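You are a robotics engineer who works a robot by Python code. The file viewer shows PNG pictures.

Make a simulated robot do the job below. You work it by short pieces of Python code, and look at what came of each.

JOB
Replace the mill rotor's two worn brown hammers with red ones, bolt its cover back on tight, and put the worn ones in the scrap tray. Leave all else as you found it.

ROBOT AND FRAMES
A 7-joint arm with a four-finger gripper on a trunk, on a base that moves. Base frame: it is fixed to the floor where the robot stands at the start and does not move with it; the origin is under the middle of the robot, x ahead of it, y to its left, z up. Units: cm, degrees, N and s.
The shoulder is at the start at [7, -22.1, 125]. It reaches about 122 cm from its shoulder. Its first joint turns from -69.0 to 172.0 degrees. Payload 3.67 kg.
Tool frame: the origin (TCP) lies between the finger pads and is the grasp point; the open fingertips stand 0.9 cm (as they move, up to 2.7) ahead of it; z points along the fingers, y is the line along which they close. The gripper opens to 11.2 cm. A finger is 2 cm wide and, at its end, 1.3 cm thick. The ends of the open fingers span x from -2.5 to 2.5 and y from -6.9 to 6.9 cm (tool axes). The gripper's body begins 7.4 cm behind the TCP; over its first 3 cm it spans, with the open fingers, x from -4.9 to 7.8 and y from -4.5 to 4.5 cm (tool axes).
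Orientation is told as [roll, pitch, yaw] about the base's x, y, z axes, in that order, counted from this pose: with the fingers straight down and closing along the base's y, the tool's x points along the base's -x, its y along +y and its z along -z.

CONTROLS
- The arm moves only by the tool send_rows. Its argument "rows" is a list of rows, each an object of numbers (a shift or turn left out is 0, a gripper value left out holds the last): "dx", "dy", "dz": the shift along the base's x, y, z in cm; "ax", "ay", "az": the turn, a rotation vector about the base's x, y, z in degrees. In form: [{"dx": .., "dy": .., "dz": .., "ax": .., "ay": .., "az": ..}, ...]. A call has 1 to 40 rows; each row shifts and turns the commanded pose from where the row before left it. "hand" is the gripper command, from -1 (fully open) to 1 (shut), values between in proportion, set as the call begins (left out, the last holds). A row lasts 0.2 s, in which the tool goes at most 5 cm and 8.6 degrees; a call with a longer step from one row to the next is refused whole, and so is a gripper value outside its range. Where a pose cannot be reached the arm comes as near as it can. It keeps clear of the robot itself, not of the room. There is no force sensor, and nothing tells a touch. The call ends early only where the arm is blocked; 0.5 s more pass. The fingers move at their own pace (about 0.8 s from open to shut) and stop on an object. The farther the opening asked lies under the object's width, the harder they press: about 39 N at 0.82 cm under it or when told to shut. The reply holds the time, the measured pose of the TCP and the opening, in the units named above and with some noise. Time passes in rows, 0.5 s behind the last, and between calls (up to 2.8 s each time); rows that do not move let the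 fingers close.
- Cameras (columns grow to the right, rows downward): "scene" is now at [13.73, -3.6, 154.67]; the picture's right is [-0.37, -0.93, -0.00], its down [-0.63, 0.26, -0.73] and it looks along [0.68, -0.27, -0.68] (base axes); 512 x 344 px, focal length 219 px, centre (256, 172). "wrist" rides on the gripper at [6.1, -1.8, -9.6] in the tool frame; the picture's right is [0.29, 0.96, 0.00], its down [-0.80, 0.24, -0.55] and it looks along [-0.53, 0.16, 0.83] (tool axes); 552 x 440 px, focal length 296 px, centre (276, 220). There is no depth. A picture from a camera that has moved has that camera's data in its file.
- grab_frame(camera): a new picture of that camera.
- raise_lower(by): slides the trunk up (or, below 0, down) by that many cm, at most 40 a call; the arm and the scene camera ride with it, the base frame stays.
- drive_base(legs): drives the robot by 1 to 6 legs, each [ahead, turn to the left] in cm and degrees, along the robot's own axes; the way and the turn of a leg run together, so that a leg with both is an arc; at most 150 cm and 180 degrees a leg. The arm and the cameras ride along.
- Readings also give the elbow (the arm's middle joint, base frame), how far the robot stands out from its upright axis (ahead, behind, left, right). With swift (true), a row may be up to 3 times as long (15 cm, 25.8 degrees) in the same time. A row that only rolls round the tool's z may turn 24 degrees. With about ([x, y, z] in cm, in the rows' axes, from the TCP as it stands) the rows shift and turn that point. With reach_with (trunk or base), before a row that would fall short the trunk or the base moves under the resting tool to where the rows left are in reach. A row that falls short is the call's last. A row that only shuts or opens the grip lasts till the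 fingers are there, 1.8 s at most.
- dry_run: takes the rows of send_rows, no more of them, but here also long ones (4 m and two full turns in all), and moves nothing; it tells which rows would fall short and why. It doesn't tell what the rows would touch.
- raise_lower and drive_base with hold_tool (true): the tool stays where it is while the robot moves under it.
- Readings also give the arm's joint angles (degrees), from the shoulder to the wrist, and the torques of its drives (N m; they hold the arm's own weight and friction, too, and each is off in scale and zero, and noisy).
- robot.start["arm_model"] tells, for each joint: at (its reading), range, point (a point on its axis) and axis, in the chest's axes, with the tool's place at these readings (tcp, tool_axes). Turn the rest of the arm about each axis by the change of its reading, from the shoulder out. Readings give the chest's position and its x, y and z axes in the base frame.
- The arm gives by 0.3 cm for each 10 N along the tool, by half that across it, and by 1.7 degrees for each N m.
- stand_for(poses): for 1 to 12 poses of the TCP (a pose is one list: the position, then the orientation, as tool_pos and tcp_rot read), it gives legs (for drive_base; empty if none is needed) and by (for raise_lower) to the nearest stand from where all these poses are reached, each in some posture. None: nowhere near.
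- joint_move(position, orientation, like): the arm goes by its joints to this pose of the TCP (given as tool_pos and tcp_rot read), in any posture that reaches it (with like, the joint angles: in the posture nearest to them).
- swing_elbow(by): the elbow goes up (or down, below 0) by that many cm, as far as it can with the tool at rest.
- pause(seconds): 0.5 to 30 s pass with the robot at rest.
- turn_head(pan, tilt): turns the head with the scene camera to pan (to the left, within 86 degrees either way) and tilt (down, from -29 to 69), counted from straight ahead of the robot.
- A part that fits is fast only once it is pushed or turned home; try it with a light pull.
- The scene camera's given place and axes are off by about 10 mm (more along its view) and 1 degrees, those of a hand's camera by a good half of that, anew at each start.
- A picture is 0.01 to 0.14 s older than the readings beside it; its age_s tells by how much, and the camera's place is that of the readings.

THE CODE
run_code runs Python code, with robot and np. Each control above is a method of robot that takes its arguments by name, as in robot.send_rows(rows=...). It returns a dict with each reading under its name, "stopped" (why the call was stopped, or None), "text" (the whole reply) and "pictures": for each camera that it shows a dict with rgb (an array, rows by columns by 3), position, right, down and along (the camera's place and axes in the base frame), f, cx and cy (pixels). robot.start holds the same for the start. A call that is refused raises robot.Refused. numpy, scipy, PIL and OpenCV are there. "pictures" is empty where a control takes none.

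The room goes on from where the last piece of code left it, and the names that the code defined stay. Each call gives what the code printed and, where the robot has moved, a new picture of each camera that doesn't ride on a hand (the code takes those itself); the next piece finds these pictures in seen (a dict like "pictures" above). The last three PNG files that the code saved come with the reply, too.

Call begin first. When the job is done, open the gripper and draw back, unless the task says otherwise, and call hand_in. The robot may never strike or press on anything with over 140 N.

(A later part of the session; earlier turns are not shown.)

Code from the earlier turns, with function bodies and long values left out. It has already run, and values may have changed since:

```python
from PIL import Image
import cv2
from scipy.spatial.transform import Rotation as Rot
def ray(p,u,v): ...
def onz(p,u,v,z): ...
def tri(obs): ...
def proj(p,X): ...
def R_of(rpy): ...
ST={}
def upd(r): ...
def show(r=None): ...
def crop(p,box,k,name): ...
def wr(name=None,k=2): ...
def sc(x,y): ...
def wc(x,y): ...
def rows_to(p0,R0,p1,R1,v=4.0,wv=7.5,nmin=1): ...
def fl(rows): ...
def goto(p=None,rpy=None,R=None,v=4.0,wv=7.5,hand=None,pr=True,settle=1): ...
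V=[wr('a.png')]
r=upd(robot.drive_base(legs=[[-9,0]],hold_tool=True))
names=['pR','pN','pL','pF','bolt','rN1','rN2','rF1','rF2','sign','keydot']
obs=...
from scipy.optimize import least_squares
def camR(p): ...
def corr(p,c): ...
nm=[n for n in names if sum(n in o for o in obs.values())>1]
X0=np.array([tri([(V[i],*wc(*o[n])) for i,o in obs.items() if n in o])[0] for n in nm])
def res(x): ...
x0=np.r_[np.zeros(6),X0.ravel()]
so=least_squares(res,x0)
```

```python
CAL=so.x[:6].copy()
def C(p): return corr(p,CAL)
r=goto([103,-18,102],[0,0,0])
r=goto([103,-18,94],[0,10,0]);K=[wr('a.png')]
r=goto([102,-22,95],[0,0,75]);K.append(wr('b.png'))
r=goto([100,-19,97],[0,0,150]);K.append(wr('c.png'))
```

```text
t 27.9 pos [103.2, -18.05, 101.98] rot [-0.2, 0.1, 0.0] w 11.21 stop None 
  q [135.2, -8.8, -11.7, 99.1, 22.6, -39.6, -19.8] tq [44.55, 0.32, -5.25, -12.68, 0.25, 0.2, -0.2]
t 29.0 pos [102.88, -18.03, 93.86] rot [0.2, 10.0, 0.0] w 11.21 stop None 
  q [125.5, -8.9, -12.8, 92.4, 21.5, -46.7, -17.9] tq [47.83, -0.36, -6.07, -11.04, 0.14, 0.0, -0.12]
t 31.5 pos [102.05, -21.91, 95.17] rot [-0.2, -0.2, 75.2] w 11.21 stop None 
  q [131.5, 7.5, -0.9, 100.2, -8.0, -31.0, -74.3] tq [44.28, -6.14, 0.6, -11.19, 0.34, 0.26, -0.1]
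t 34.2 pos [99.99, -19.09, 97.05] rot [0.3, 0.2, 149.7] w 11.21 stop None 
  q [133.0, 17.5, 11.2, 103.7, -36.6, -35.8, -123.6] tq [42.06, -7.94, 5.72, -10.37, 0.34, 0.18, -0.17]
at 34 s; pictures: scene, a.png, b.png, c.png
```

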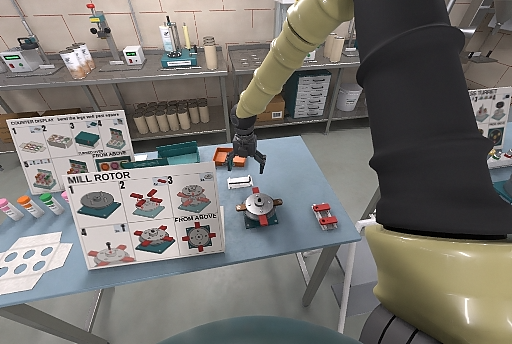

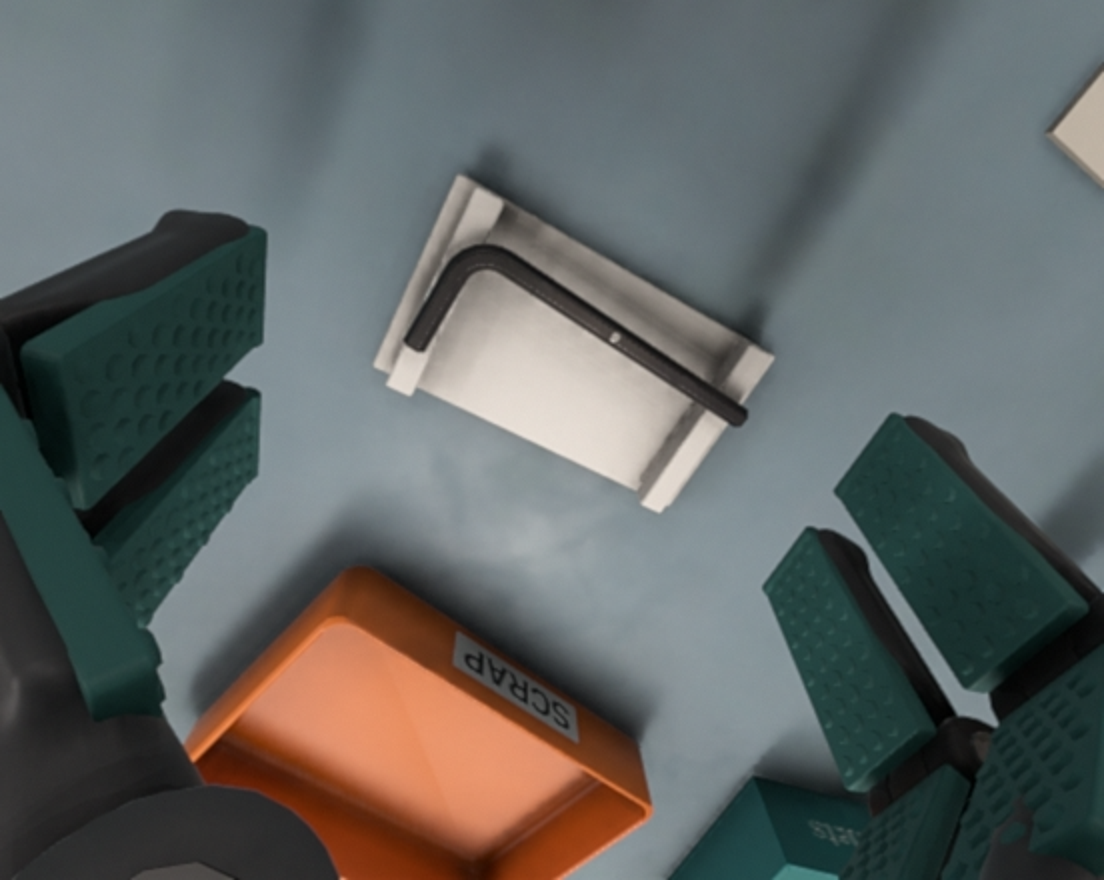

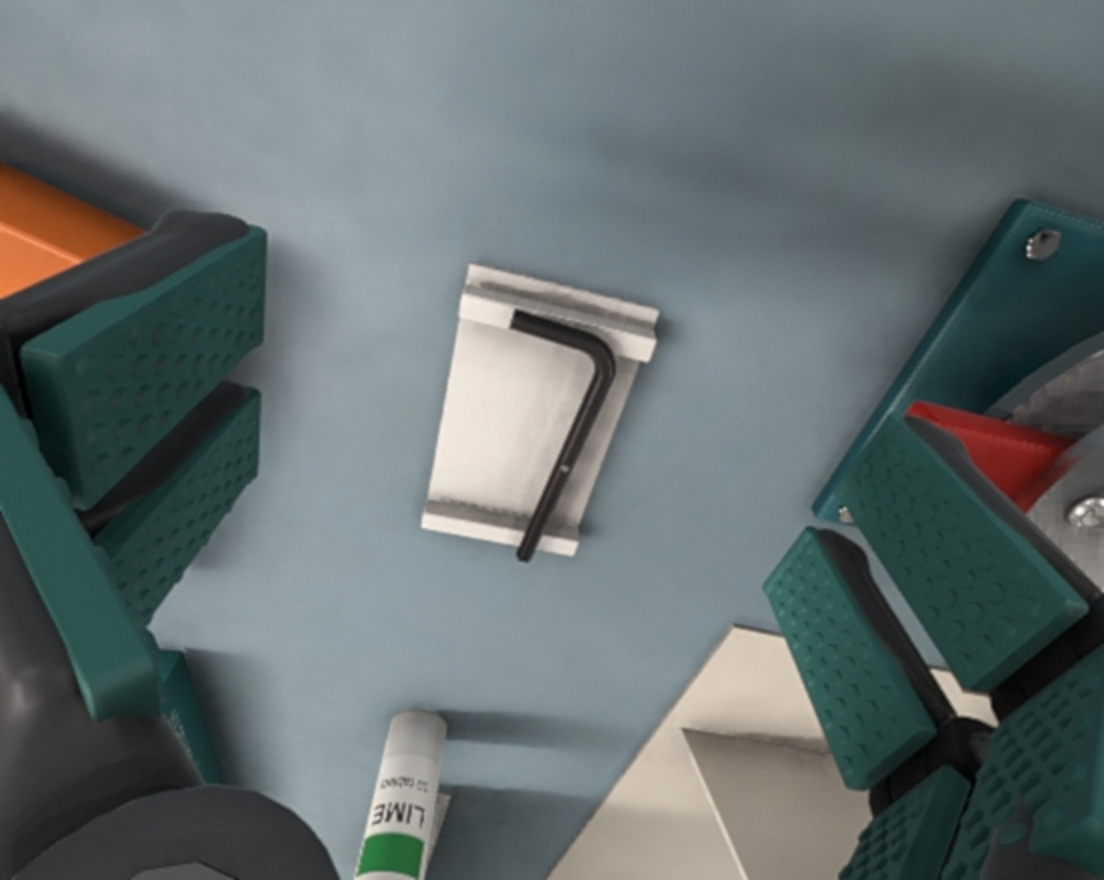

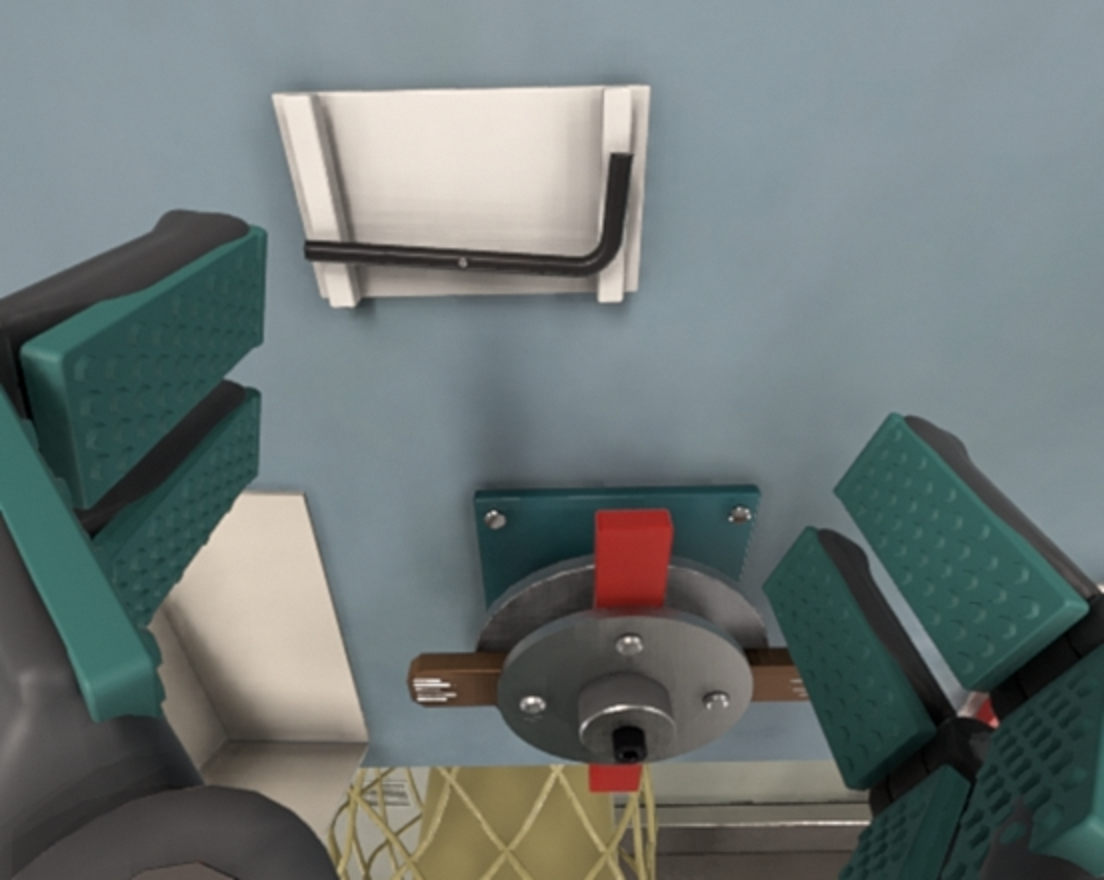

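```python
def zoom(p,cx,cy,h,k,gamma=1.0):
    box=(int(cx-h),int(cy-h),int(cx+h),int(cy+h))
    im=Image.fromarray(p['rgb']).crop(box).resize((int(2*h*k),int(2*h*k)),Image.BICUBIC)
    a=(np.array(im)/255.)**gamma
    return (a*255).astype(np.uint8)
def sheet(ims,name,cols=3):
    rows=[]
    while len(ims)%cols: ims=ims+[np.zeros_like(ims[0])]
    for i in range(0,len(ims),cols): rows.append(np.hstack(ims[i:i+cols]))
    Image.fromarray(np.vstack(rows)).save(name)
sheet([zoom(K[0],228,150,32,8,.5),zoom(K[0],355,195,32,8,.5),zoom(K[1],282,175,32,8,.5),zoom(K[1],270,255,32,8,.5),zoom(K[2],300,108,32,8,.5),zoom(K[2],175,125,32,8,.5)],'a.png')
sheet([zoom(V[i],*wc(*obs[i]['bolt']),20,12,.45) for i in range(1,7)],'b.png')
def T(l): return tri([(C(p),*wc(*uv)) for p,uv in l])
for n,l in dict(dot=[(615,338),(565,468),(462,262)],tip=[(414,346),(513,319),(622,155)],end=[(743,419),(523,559),(306,251)],plA=[(374,366),(470,265),(650,86)],plB=[(460,175),(659,309),(638,291)],railA=[(412,394),(459,318),(604,90)],railB=[(660,513),(422,527),(285,96)]).items():
    print(n,T(list(zip(K,l))))
```

```text
dot (array([101.61225202, -16.25580997,  87.53279362]), array([0.07, 0.02, 0.06]))
tip (array([103.32348224, -21.50678996,  87.26305065]), array([0.09, 0.04, 0.08]))
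end (array([103.02831908, -11.75044735,  87.4100159 ]), array([0.07, 0.06, 0.07]))
plA (array([104.66056932, -22.67225752,  86.00494735]), array([0.09, 0.04, 0.08]))
plB (array([ 98.80902571, -21.35535042,  85.88673285]), array([0.14, 0.05, 0.11]))
railA (array([104.94365611, -21.33996243,  86.83454855]), array([0.08, 0.06, 0.09]))
railB (array([106.88717802, -12.92389465,  87.01451558]), array([0.11, 0.05, 0.11]))
at 34 s; pictures: a.png, b.png
```

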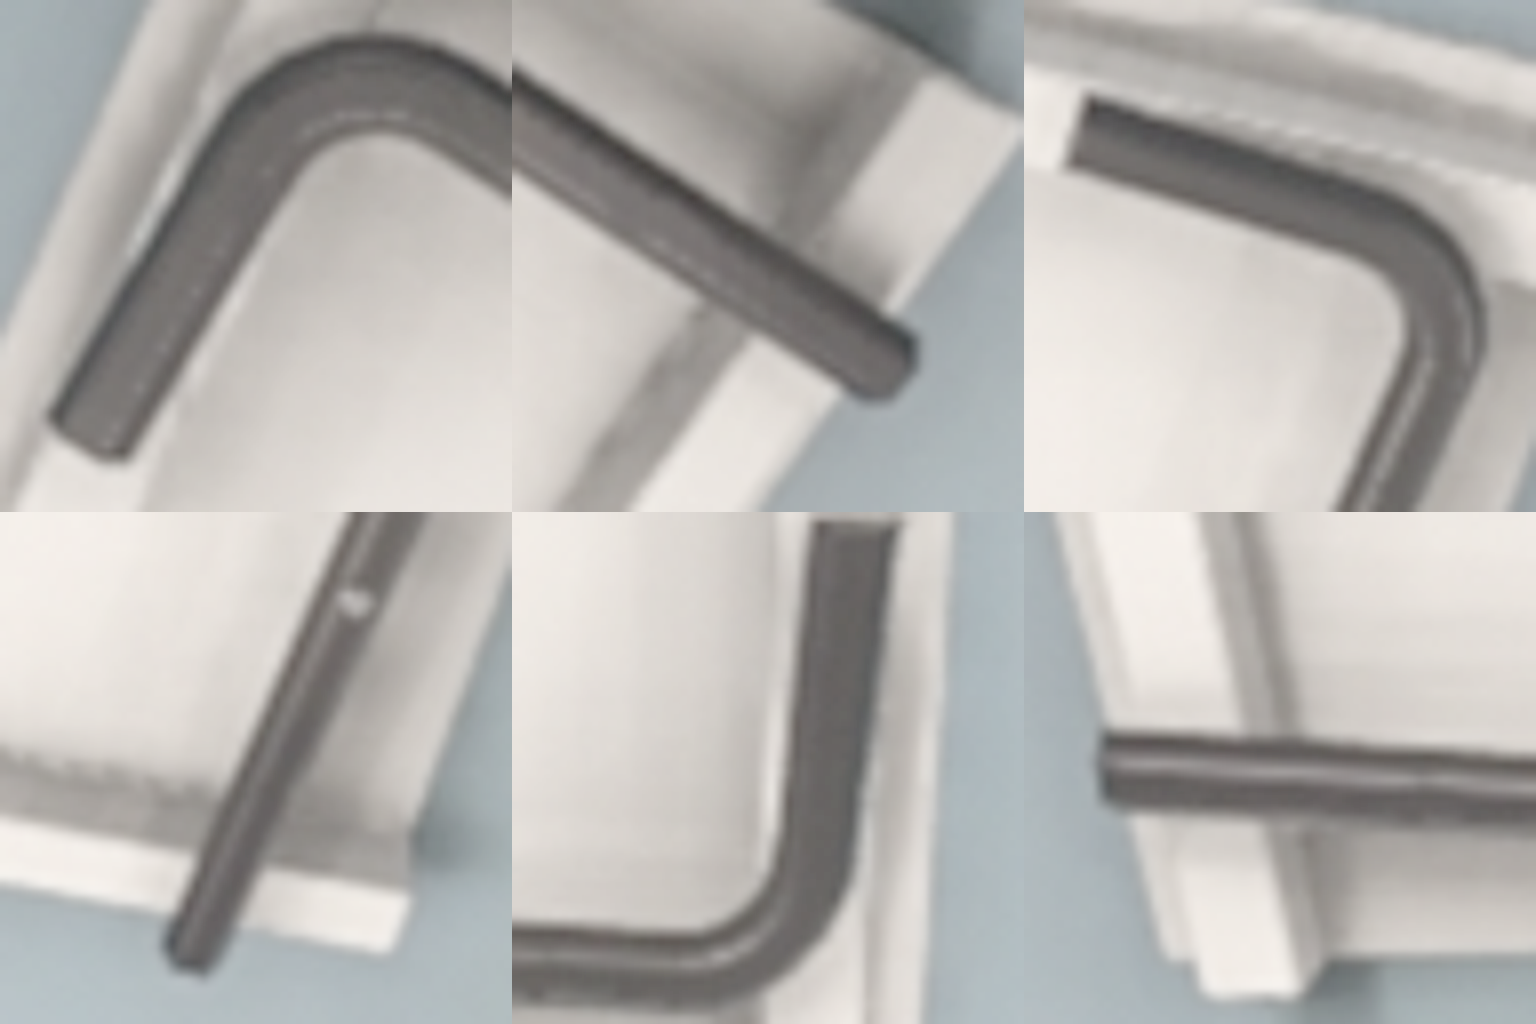

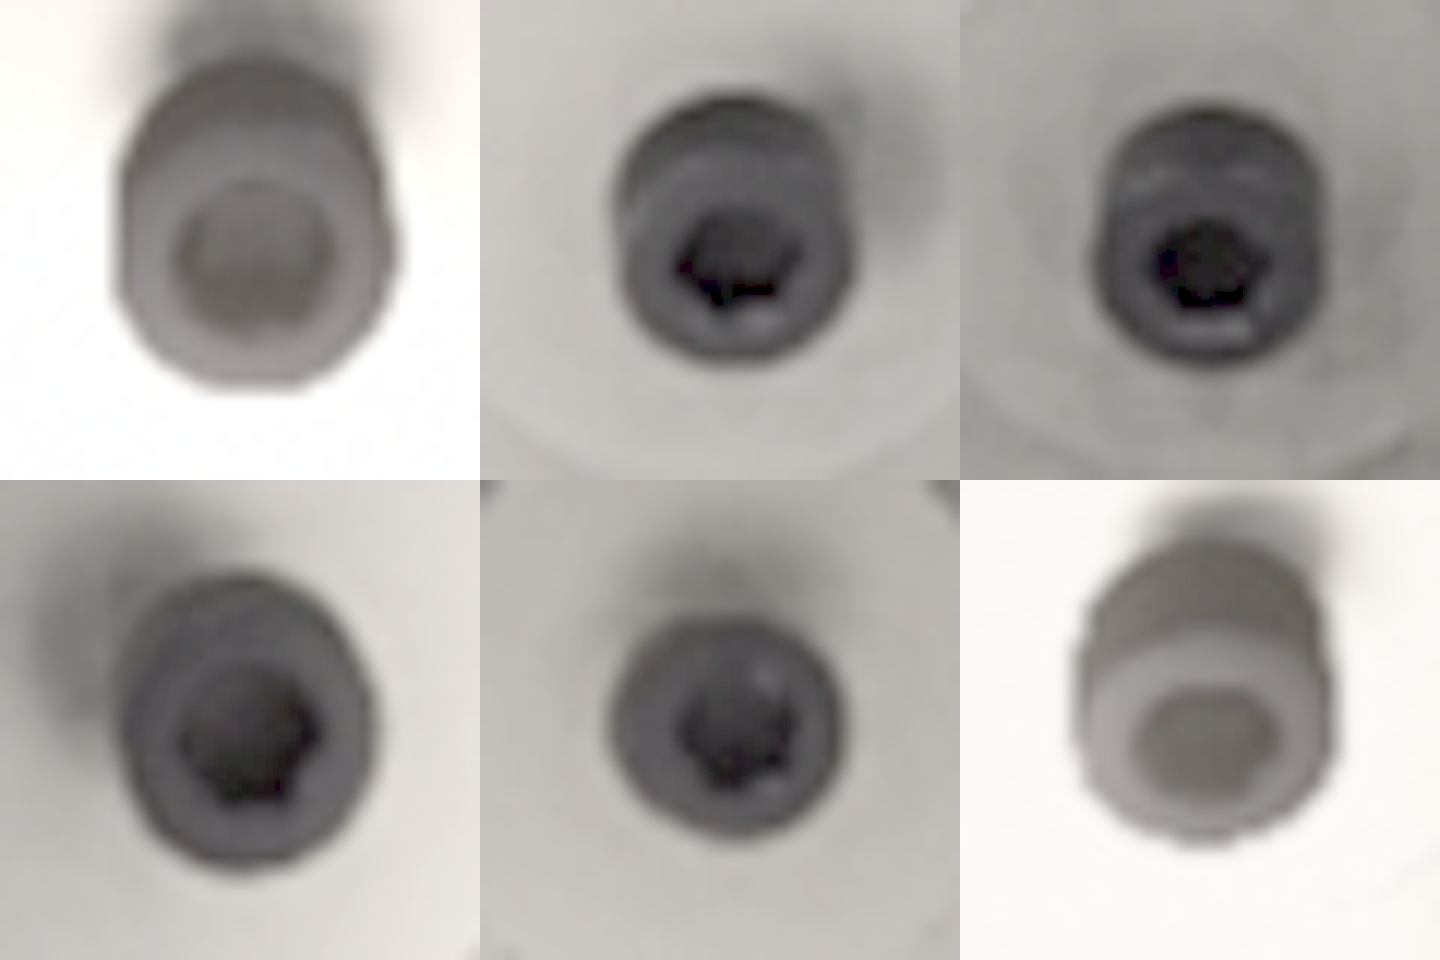

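```python
r=goto([92,-20,102],[0,0,75])
r=goto([84.7,-18.1,99],[0,0,75])
P=[robot.grab_frame(camera='wrist')['pictures']['wrist'] for _ in range(5)]
for p in P: print(p['position'],p['along'],p['age_s'])
for _ in range(4):
    r=upd(robot.pause(seconds=0.5));print(r['tool_pos'],r['tcp_rot'],r['clock'],r['joint torques'])
wr('a.png')
r=upd(robot.send_rows(rows=[dict(dx=0)],hand=1));show()
F0=wr('b.png')
```

```text
t 36.5 pos [92.1, -19.9, 101.81] rot [-0.3, 0.0, 74.7] w 11.21 stop None 
  q [144.0, 5.4, -1.9, 116.1, -7.3, -27.6, -72.7] tq [36.59, -5.6, -0.19, -11.3, 0.03, 0.22, -0.27]
t 37.5 pos [84.67, -18.17, 99.04] rot [0.0, 0.0, 75.2] w 11.21 stop None 
  q [144.9, 4.2, -1.5, 125.9, -7.8, -19.1, -71.2] tq [35.3, -3.8, -0.43, -8.68, 0.09, 0.1, -0.26]
[ 84.9  -24.38 108.38] [-0.0183  0.5553 -0.8315] 0.025
[ 84.9  -24.38 108.38] [-0.0183  0.5553 -0.8315] 0.025
[ 84.9  -24.38 108.38] [-0.0183  0.5553 -0.8315] 0.025
[ 84.9  -24.38 108.38] [-0.0183  0.5553 -0.8315] 0.025
[ 84.9  -24.38 108.38] [-0.0183  0.5553 -0.8315] 0.025
[84.71, -18.19, 99.05] [0.2, 0.0, 75.2] 38.0 [34.32, -4.39, -0.03, -8.21, 0.17, 0.25, -0.28]
[84.72, -18.2, 99.04] [0.2, 0.0, 75.2] 38.5 [34.67, -4.68, -0.32, -8.04, 0.11, 0.14, -0.23]
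[84.72, -18.2, 99.04] [0.2, 0.0, 75.2] 39.0 [35.46, -4.54, 0.32, -7.67, 0.19, 0.22, -0.09]
[84.72, -18.2, 99.04] [0.2, 0.0, 75.2] 39.5 [34.67, -5.07, 0.07, -7.97, 0.27, 0.2, -0.14]
t 40.8 pos [84.7, -18.22, 99.03] rot [0.3, -0.1, 75.2] w 0.01 stop None 
  q [144.9, 4.4, -1.5, 125.7, -7.8, -19.4, -71.2] tq [34.19, -3.78, 0.58, -8.42, 0.25, 0.27, -0.16]
at 41 s; pictures: scene, a.png, b.png
```

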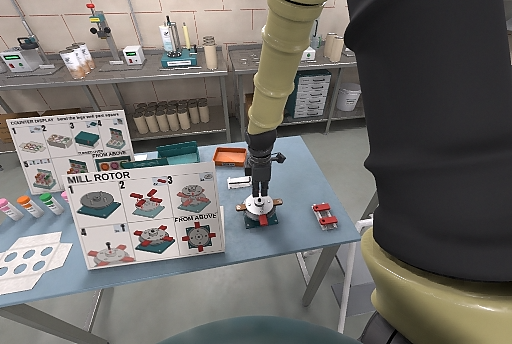

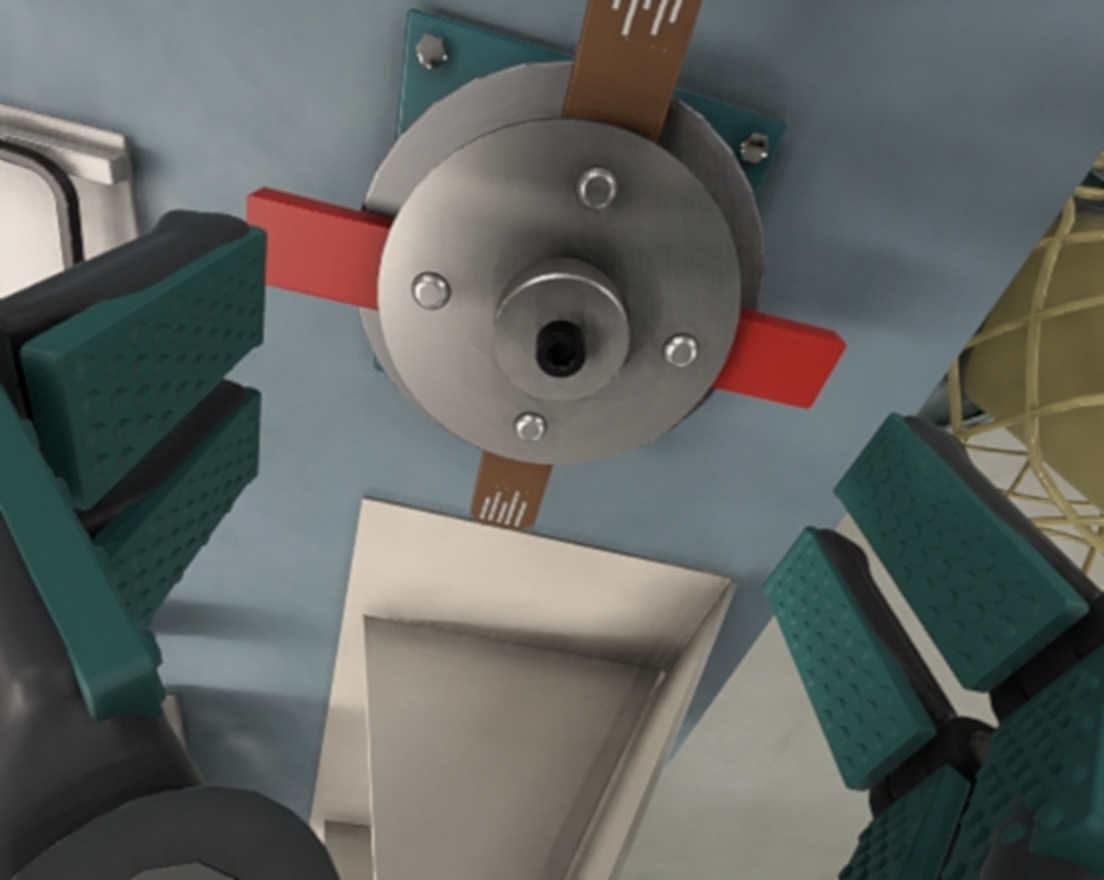

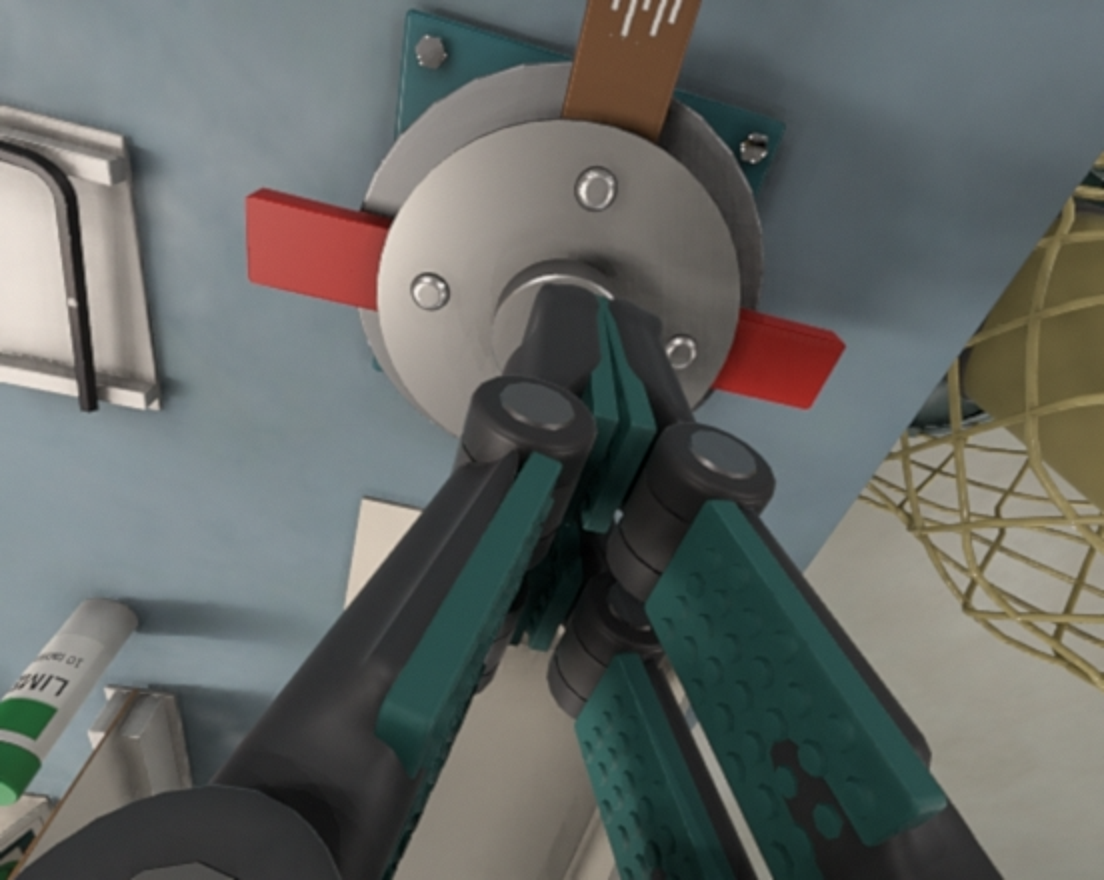

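```python
def snap(name=None,k=2,wait=0.6):
    if wait: upd(robot.pause(seconds=wait))
    return wr(name,k)
upd(robot.send_rows(rows=[dict(dx=0)],hand=-1))
V2=[]
for p,rpy in [([84.7,-18.1,104],[0,0,75]),([86,-21,101],[0,0,120]),([84,-21,104],[0,0,165]),([88,-22,108],[-25,0,100]),([84.7,-20,101],[25,0,70]),([85,-19,99],[0,0,20]),([88,-19,110],[0,0,0]),([85,-19,100],[0,-25,0]),([84.7,-19,102],[0,30,0]),([85,-19,104],[0,0,-30]),([88,-18,104],[0,0,-70])]:
    r=goto(p,rpy,pr=False);V2.append(snap());print(ST['pos'],ST['rpy'],ST['r']['joint angles'])
sheet([p['rgb'][::1,::1] for p in V2],'a.png',cols=4)
```

```text
[ 84.63 -18.13 103.94] [-0.1 -0.1 75.2] [150.4, 3.9, -1.6, 126.1, -6.2, -24.2, -72.5]
[ 86.   -20.84 101.04] [  0.    0.2 120. ] [146.8, 13.3, 1.0, 124.0, -28.8, -25.0, -99.8]
[ 84.16 -21.07 104.01] [ -0.2   0.2 165. ] [150.9, 22.7, 5.8, 126.7, -45.6, -32.4, -130.2]
[ 87.87 -22.13 108.12] [-24.6  -0.2 100.1] [157.3, 12.2, -5.5, 132.8, -22.3, -0.1, -89.2]
[ 84.59 -19.85 100.96] [24.5 -0.2 69.9] [140.7, 11.1, -1.2, 113.5, -2.4, -50.6, -74.0]
[ 84.91 -18.99  99.11] [ 0.5  0.1 20. ] [144.2, -2.6, -6.7, 125.4, 18.8, -20.5, -41.3]
[ 88.09 -18.59 109.82] [-0.1  0.   0. ] [152.5, -11.1, -11.8, 120.9, 26.1, -36.4, -26.8]
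[ 84.87 -19.3  100.18] [  0.2 -24.7   0. ] [148.1, 13.1, 0.2, 137.4, 26.2, 16.4, -35.8]
[ 84.87 -18.98 101.94] [-0.6 29.8 -0.1] [137.0, -10.8, -13.0, 110.2, 14.9, -59.8, -17.7]
[ 84.9  -18.96 104.06] [  0.5  -0.1 -29.9] [148.5, -11.0, -12.0, 125.8, 34.7, -28.7, -5.6]
[ 87.99 -18.13 104.04] [ -0.4   0.1 -69.9] [146.2, -13.5, -12.8, 121.4, 35.8, -32.3, 35.2]
at 69 s; pictures: scene
```

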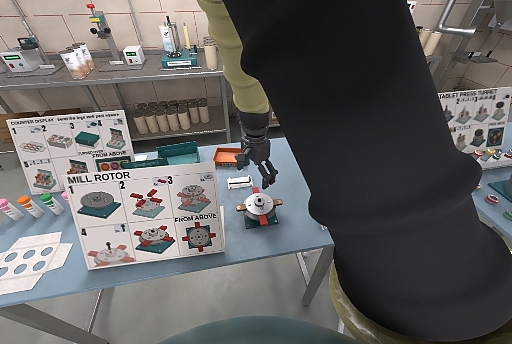

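```python
def rect(p,cx,cy,z,h,res_):
    # top view: image right = -y, image down = -x
    n=int(round(2*h/res_))
    g=(np.arange(n)-(n-1)/2)*res_
    Y,X=np.meshgrid(cy-g,cx-g)
    d=np.stack([X,Y,np.full_like(X,z)],-1)-np.array(p['position'])
    zz=d@p['along']
    u=p['cx']+p['f']*(d@p['right'])/zz-PP;v=p['cy']+p['f']*(d@p['down'])/zz-PP
    im=cv2.remap(p['rgb'],u.astype(np.float32),v.astype(np.float32),cv2.INTER_CUBIC)
    return im,X,Y
PP=0.0
sheet([rect(C(p),84.7,-18.1,91.15,9.5,0.05)[0] for p in V2],'a.png',cols=4)
```

```text
at 69 s; pictures: a.png
```

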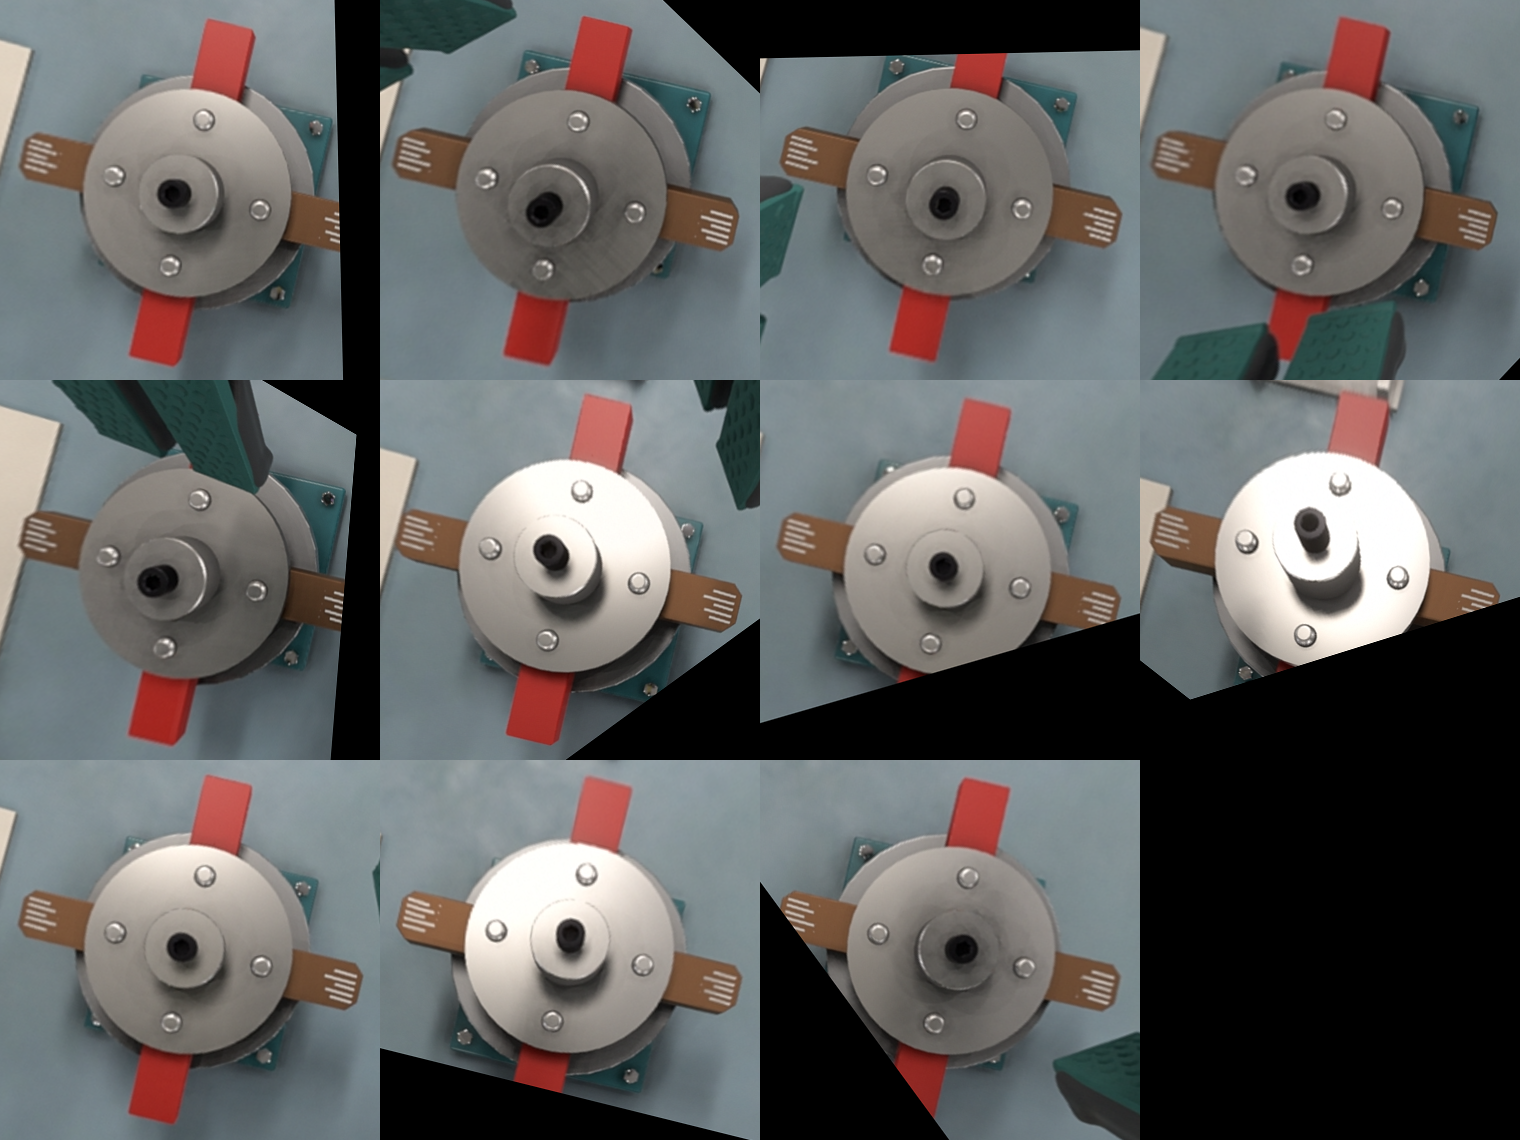

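```python
PT=dict(pR=[83.9,-21.5,91.9],pN=[81.15,-17.15,91.9],pL=[85.5,-14.4,91.9],pF=[88.25,-18.75,91.9],bolt=[84.7,-17.95,93.8],sL=[86.5,-10.6,91.15],sR=[83.0,-25.4,91.15])
ims=[]
for n in PT:
    for p in V2:
        a=rect(C(p),*PT[n],1.0 if n[0]!='s' else 1.5,1/70 if n[0]!='s' else 1.5/70)[0]
        if n=='bolt': a=(255*(a/255.)**.45).astype(np.uint8)
        ims.append(a)
sheet(ims,'a.png',cols=11)
```

```text
at 69 s; pictures: a.png
```

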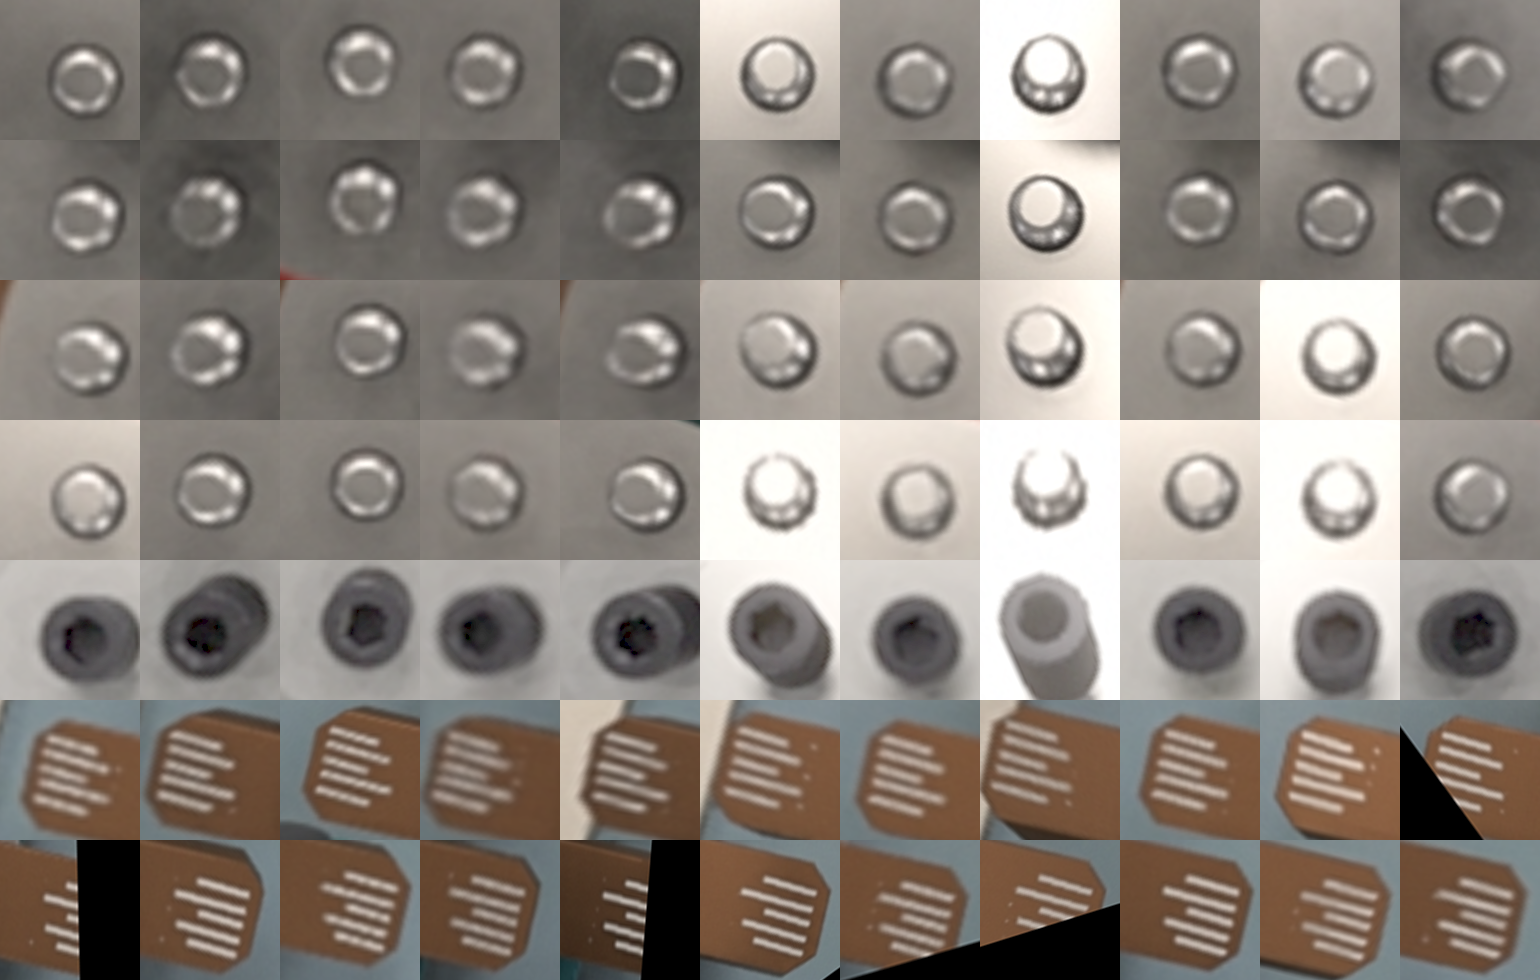

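```python
from scipy import ndimage as ndi
def circ(p,P0,r,h=1.0,res_=0.0125,search=0.4,sig=1.5,sign=0,arc=None):
    im,X,Y=rect(p,P0[0],P0[1],P0[2],h,res_)
    g=ndi.gaussian_filter(im.astype(float).mean(2),sig)
    gy,gx=np.gradient(g)
    n=g.shape[0];c=(n-1)/2;s_=int(search/res_)
    th=np.linspace(0,2*np.pi,72,endpoint=False)
    best=(-1e9,)
    I,J=np.meshgrid(np.arange(-s_,s_+1),np.arange(-s_,s_+1),indexing='ij')
    for rr in np.atleast_1d(r):
        ii=c+I[...,None]+rr/res_*np.sin(th);jj=c+J[...,None]+rr/res_*np.cos(th)
        gr=ndi.map_coordinates(gy,[ii,jj],order=1)*np.sin(th)+ndi.map_coordinates(gx,[ii,jj],order=1)*np.cos(th)
        scv=(np.sqrt(np.abs(gr))*(np.sign(gr)*sign if sign else 1)).mean(-1)
        k=np.unravel_index(scv.argmax(),scv.shape)
        if scv[k]>best[0]: best=(scv[k],I[k],J[k],rr)
    P=np.array([P0[0]-best[1]*res_,P0[1]-best[2]*res_,P0[2]])
    vis=im.copy();cv2.circle(vis,(int(round((c+best[2])*16)),int(round((c+best[1])*16))),int(best[3]/res_*16),(255,0,0),1,cv2.LINE_AA,4)
    return P,best[3],vis,best[0]
OB=[];ims=[]
for n in ['pR','pN','pL','pF']:
    for i,p in enumerate(V2):
        q=C(p);P,rr,vis,scv=circ(q,[PT[n][0],PT[n][1],91.65],[0.56],sign=1)
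        OB.append((i,n,proj(q,P)));ims.append(cv2.resize(vis,(140,140)))
def stripe(q,P0):
    im,X,Y=rect(q,*P0,1.6,0.02)
    a=im.astype(float)
    if (a.sum(2)==0).mean()>0.002: return None,im
    br=(a[...,0]>1.25*a[...,2])&(a[...,0]>50)
    m=ndi.binary_fill_holes(ndi.binary_closing(np.pad(br,30,mode='edge'),iterations=14))[30:-30,30:-30]
    m=ndi.binary_erosion(m,iterations=4)
    b=a[...,2];w_=np.clip(b-np.median(b[br])-12,0,None)*m
    P=np.array([(w_*X).sum()/w_.sum(),(w_*Y).sum()/w_.sum(),P0[2]])
    return P,np.dstack([np.clip(w_*2,0,255)]*3).astype(np.uint8)
for n in ['sL','sR']:
    for i,p in enumerate(V2):
        q=C(p);P,vis=stripe(q,PT[n]);ims.append(cv2.resize(vis,(140,140)))
        if P is not None: OB.append((i,n,proj(q,P)))
sheet(ims,'a.png',cols=11)
def BA(OB,VV,c0):
    nm=sorted(set(o[1] for o in OB))
    X0=np.array([tri([(corr(VV[i],c0),*uv) for i,m,uv in OB if m==n])[0] for n in nm])
    def res(x):
        X=x[6:].reshape(-1,3);qs=[corr(p,x[:6]) for p in VV]
        return np.r_[np.concatenate([proj(qs[i],X[nm.index(n)])-uv for i,n,uv in OB]),x[:3]/0.5*0.3,x[3:6]/0.6*0.3]
    so=least_squares(res,np.r_[c0,X0.ravel()],loss='soft_l1',f_scale=1.0)
    print('rms',np.sqrt(np.mean(so.fun**2)),'cal',so.x[:6].round(2))
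    E=so.fun[:-6].reshape(-1,2)
    for i in range(len(VV)):
        e=E[[o[0]==i for o in OB]]
        if len(e):print(i,e.mean(0).round(2),e.std(0).round(2))
    XX=dict(zip(nm,so.x[6:].reshape(-1,3)))
    for n in nm: print(n,XX[n].round(2))
    return so.x[:6],XX
c2,XX=BA(OB,V2,CAL)
```

```text
rms 1.3389649416327603 cal [-0.33 -0.78  0.83 -0.99  0.55 -0.59]
0 [-0.71  0.56] [0.34 0.21]
1 [3.51 0.63] [2.59 1.58]
2 [-0.92 -0.44] [0.6  1.25]
3 [-0.25 -0.73] [1.05 1.4 ]
4 [-0.38 -0.83] [1.01 1.42]
5 [0.7  0.03] [0.38 0.25]
6 [0.42 0.07] [0.22 0.21]
7 [-0.44 -0.45] [0.24 0.44]
8 [-0.69 -0.42] [0.2  0.39]
9 [0.78 1.1 ] [0.6  0.22]
10 [-0.25 -0.21] [0.59 0.25]
pF [ 88.15 -18.84  92.09]
pL [ 85.39 -14.63  92.03]
pN [ 81.14 -17.41  92.13]
pR [ 83.96 -21.61  92.02]
sL [ 86.26 -10.71  91.49]
sR [ 83.09 -25.49  91.4 ]
at 69 s; pictures: a.png
```

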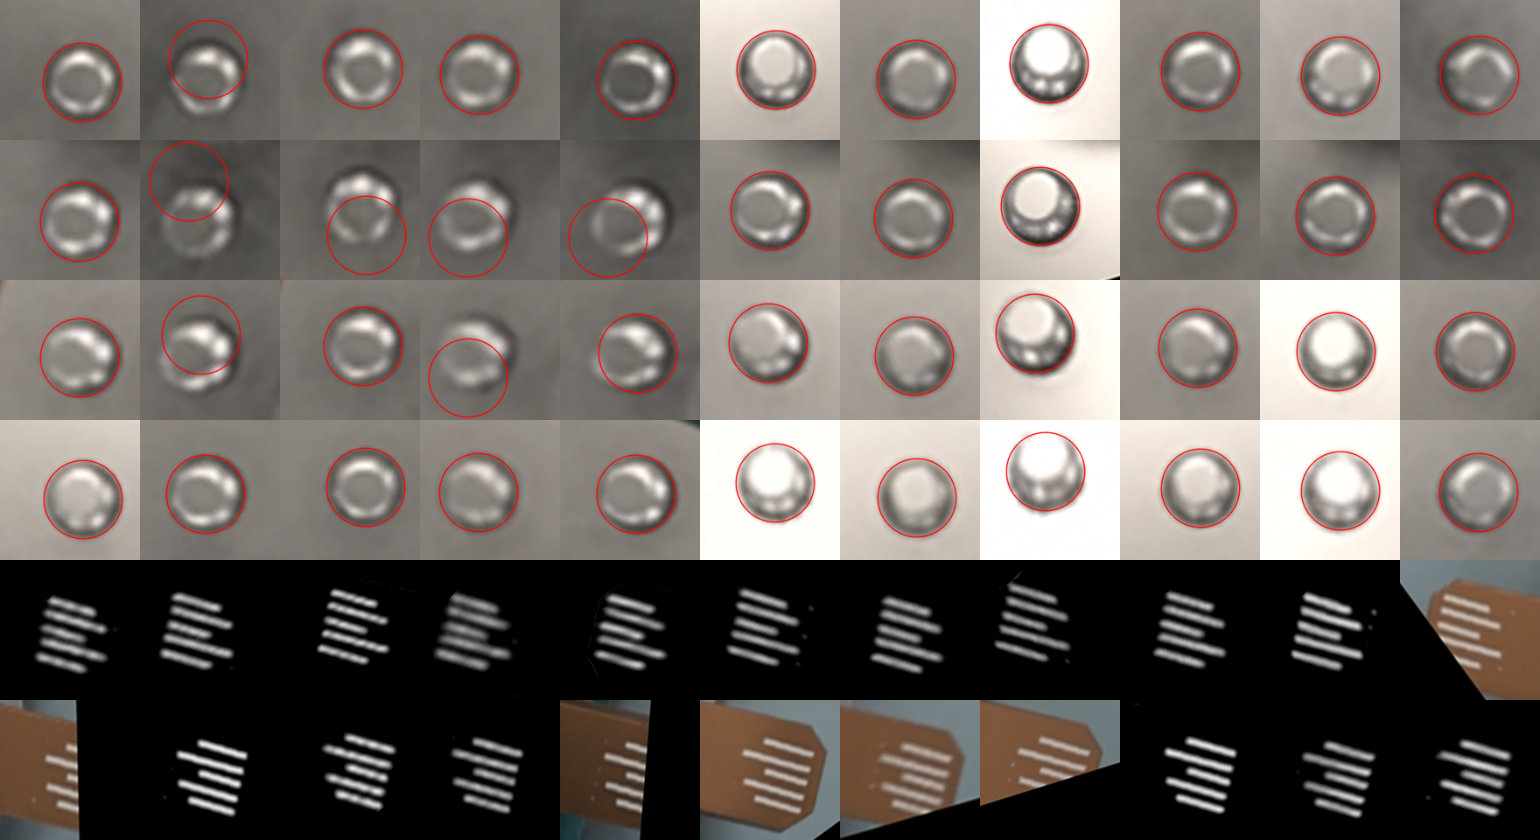

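```python
bad={(1,'pR'),(1,'pN'),(2,'pN'),(3,'pN'),(4,'pN'),(1,'pL'),(3,'pL')}
OB2=[o for o in OB if (o[0],o[1]) not in bad]
c2,XX=BA(OB2,V2,CAL)
# add key dot / sign corner as far features
def dot(q,P0,h=0.8):
    im,X,Y=rect(q,*P0,h,0.02);return im
sheet([cv2.resize(rect(corr(p,c2),101.7,-16.4,87.6,2,0.02)[0],(200,200)) for p in V2+K],'a.png',cols=7)
```

```text
rms 0.6308558802332943 cal [-0.39 -0.87  0.8  -1.22  0.7  -0.56]
0 [-0.81  0.39] [0.15 0.17]
1 [ 1.47 -0.81] [0.18 0.03]
2 [-0.77  0.21] [0.7  0.13]
3 [ 0.32 -0.01] [0.16 0.42]
4 [ 0.26 -0.04] [0.22 0.27]
5 [0.64 0.12] [0.09 0.24]
6 [ 0.2  -0.14] [0.13 0.04]
7 [-0.32 -0.4 ] [0.26 0.27]
8 [-0.81 -0.35] [0.24 0.21]
9 [0.71 1.06] [0.52 0.29]
10 [-0.11 -0.19] [0.15 0.29]
pF [ 88.15 -18.84  92.06]
pL [ 85.39 -14.63  92.01]
pN [ 81.16 -17.4   91.96]
pR [ 83.94 -21.62  92.01]
sL [ 86.26 -10.69  91.47]
sR [ 83.08 -25.51  91.37]
at 69 s; pictures: a.png
```

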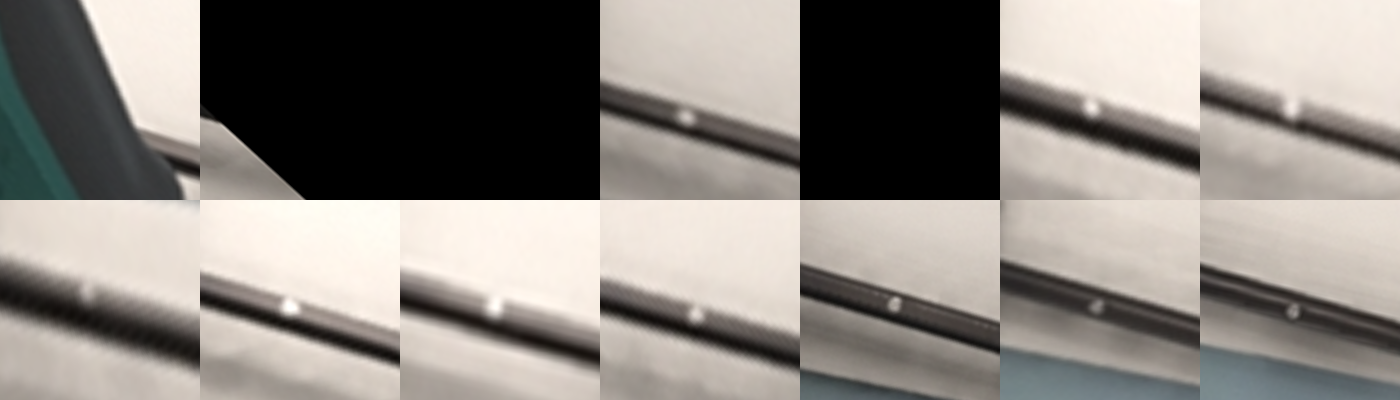

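```python
ALL=V2+K+V
OB3=list(OB2)
dots={3:(686-600,116),5:(1091-1000,107),6:(1291-1200,107),7:(88,293-200),8:(290-200,306-200),9:(494-400,307-200),10:(696-600,314-200),11:(895-800,304-200),12:(1096-1000,307-200),13:(1293-1200,311-200)}
for i,(a,b) in dots.items():
    P=np.array([101.7-(b-99.5)*0.02,-16.4-(a-99.5)*0.02,87.6]);OB3.append((i,'dot',proj(corr(ALL[i],c2),P)))
for n,l in dict(tip=[(414,346),(513,319),(622,155)],end=[(743,419),(523,559),(306,251)],plA=[(374,366),(470,265),(650,86)]).items():
    for j,uv in enumerate(l): OB3.append((11+j,n,np.array(wc(*uv))))
for n,uv in dict(pF=(629,643),pL=(532,705),pR=(717,700)).items(): OB3.append((13,n,np.array(wc(*uv))))
for i,o in obs.items():
    for n,uv in o.items():
        if n in('pR','pN','pL','pF'): OB3.append((14+i,n,np.array(wc(*uv))))
        elif n=='keydot': OB3.append((14+i,'dot',np.array(wc(*uv))))
        else: OB3.append((14+i,n,np.array(wc(*uv))))
def pert(p,e):
    q=dict(p);Rr=Rot.from_rotvec(e[3:],degrees=True).as_matrix()
    q['position']=p['tcp']+Rr@(np.array(p['position'])-p['tcp'])+e[:3]
    for k in('right','down','along'): q[k]=Rr@p[k]
    return q
def BA2(OB,VV,c0,sp=0.04,sr=0.1,spx=0.35):
    nm=sorted(set(o[1] for o in OB));nv=len(VV)
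    X0=np.array([tri([(corr(VV[i],c0),*uv) for i,m,uv in OB if m==n])[0] for n in nm])
    def res(x):
        E=x[6:6+6*nv].reshape(-1,6);X=x[6+6*nv:].reshape(-1,3);qs=[corr(pert(p,e),x[:6]) for p,e in zip(VV,E)]
        return np.r_[np.concatenate([proj(qs[i],X[nm.index(n)])-uv for i,n,uv in OB])/spx,x[:3]/0.5,x[3:6]/0.6,(E/np.array([sp]*3+[sr]*3)).ravel()]
    so=least_squares(res,np.r_[c0,np.zeros(6*nv),X0.ravel()])
    sd=np.sqrt(np.diag(np.linalg.inv(so.jac.T@so.jac)))
    print('px rms',np.sqrt(np.mean(so.fun[:2*len(OB)]**2))*spx,'cal',so.x[:6].round(2),sd[:6].round(2))
    print(so.x[6:6+6*nv].reshape(-1,6).round(2))
    XX=dict(zip(nm,so.x[6+6*nv:].reshape(-1,3)))
    for n in nm: print(n,XX[n].round(2))
    return so.x[:6],XX
c3,XX=BA2(OB3,ALL,c2)
CAL=c3
def toolcam(c):
    p=dict(position=np.array([6.1,-1.8,-9.6]))
    Rt=R_of(F0['rpy']);q=corr(F0,c)
    return dict(position=Rt.T@(q['position']-F0['tcp']),right=Rt.T@q['right'],down=Rt.T@q['down'],along=Rt.T@q['along'],f=q['f'],cx=q['cx'],cy=q['cy'])
TC=toolcam(CAL);print(TC)
o,d=ray(TC,*wc(603,298));print('tip corner on y=0',o+d*(0-o[1])/d[1],'on x=2.5',o+d*(2.5-o[0])/d[0])
```

```text
px rms 0.19764615631945134 cal [-0.28 -0.73  0.64 -0.78  0.47 -0.44] [0.03 0.04 0.05 0.08 0.08 0.09]
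[[ 0.06  0.06  0.03  0.1  -0.08  0.01]
 [ 0.   -0.08 -0.03 -0.1  -0.    0.03]
 [-0.04  0.03  0.08  0.07  0.04  0.  ]
 [-0.   -0.01  0.01 -0.01 -0.   -0.04]
 [ 0.01 -0.02  0.02  0.03 -0.01  0.04]
 [-0.01  0.01 -0.02 -0.01 -0.    0.03]
 [ 0.07  0.02  0.01  0.04 -0.11 -0.04]
 [ 0.04 -0.04 -0.09 -0.05  0.05  0.  ]
 [ 0.01 -0.05 -0.01 -0.05  0.03  0.05]
 [ 0.09  0.   -0.02  0.01 -0.07  0.01]
 [ 0.01 -0.01  0.04 -0.01 -0.07 -0.02]
 [-0.05 -0.06  0.01 -0.03  0.03 -0.06]
 [-0.    0.03 -0.02 -0.02  0.01  0.  ]
 [ 0.02  0.01 -0.   -0.02 -0.05  0.  ]
 [ 0.   -0.01 -0.02 -0.01  0.05  0.08]
 [-0.12  0.    0.05  0.09 -0.08 -0.04]
 [-0.02  0.   -0.   -0.01  0.06  0.02]
 [ 0.    0.03 -0.01  0.01 -0.02  0.01]
 [ 0.03 -0.01 -0.    0.02  0.06  0.03]
 [-0.03  0.01 -0.04 -0.09  0.05 -0.01]
 [-0.08  0.08  0.02  0.1  -0.03 -0.03]]
bolt [ 84.69 -18.09  93.82]
dot [101.54 -16.3   87.55]
end [102.87 -11.72  87.33]
pF [ 88.2  -18.83  91.89]
pL [ 85.4  -14.55  91.91]
pN [ 81.11 -17.34  91.87]
pR [ 83.92 -21.64  91.88]
plA [104.72 -22.6   85.96]
rF1 [ 92.8  -20.97  91.32]
rF2 [ 93.29 -18.72  91.26]
rN2 [ 76.46 -15.16  91.12]
sL [ 86.3  -10.57  91.3 ]
sR [ 83.03 -25.62  91.24]
sign [93.14 -6.39 86.05]
tip [103.36 -21.47  87.24]
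{'position': array([ 6.22123546, -2.07726083, -8.40070447]), 'right': array([ 0.29864865,  0.95435821, -0.0030652 ]), 'down': array([-0.78829041,  0.24486782, -0.56448027]), 'along': array([-0.53796581,  0.17099754,  0.82544087]), 'f': 296.4, 'cx': 276.0, 'cy': 220.0}
tip corner on y=0 [2.73850308 0.         1.97727738] on x=2.5 [2.5        0.14225414 2.68797816]
at 69 s; pictures: none, as the robot has not moved
```

```python
for y,l in [(-5.6,[(266,229),(263,343),(259,393),(258,476)]),(5.6,[(893,415),(836,490),(808,528),(764,588)])]:
    for uv in l:
        o,d=ray(TC,*wc(*uv));print(y,(o+d*(y-o[1])/d[1]).round(2))
sheet([zoom(V2[0],120,175,75,5,.7),zoom(V2[0],430,260,75,5,.7)],'a.png',cols=2)
sheet([zoom(F0,300,180,50,9,.7)],'b.png',cols=1)
```

```text
-5.6 [ 2.49 -5.6   1.17]
-5.6 [ 0.42 -5.6   1.24]
-5.6 [-0.58 -5.6   1.14]
-5.6 [-2.7  -5.6   1.26]
5.6 [2.62 5.6  0.8 ]
5.6 [0.76 5.6  0.83]
5.6 [-0.31  5.6   0.82]
5.6 [-2.2   5.6   0.79]
at 69 s; pictures: a.png, b.png
```

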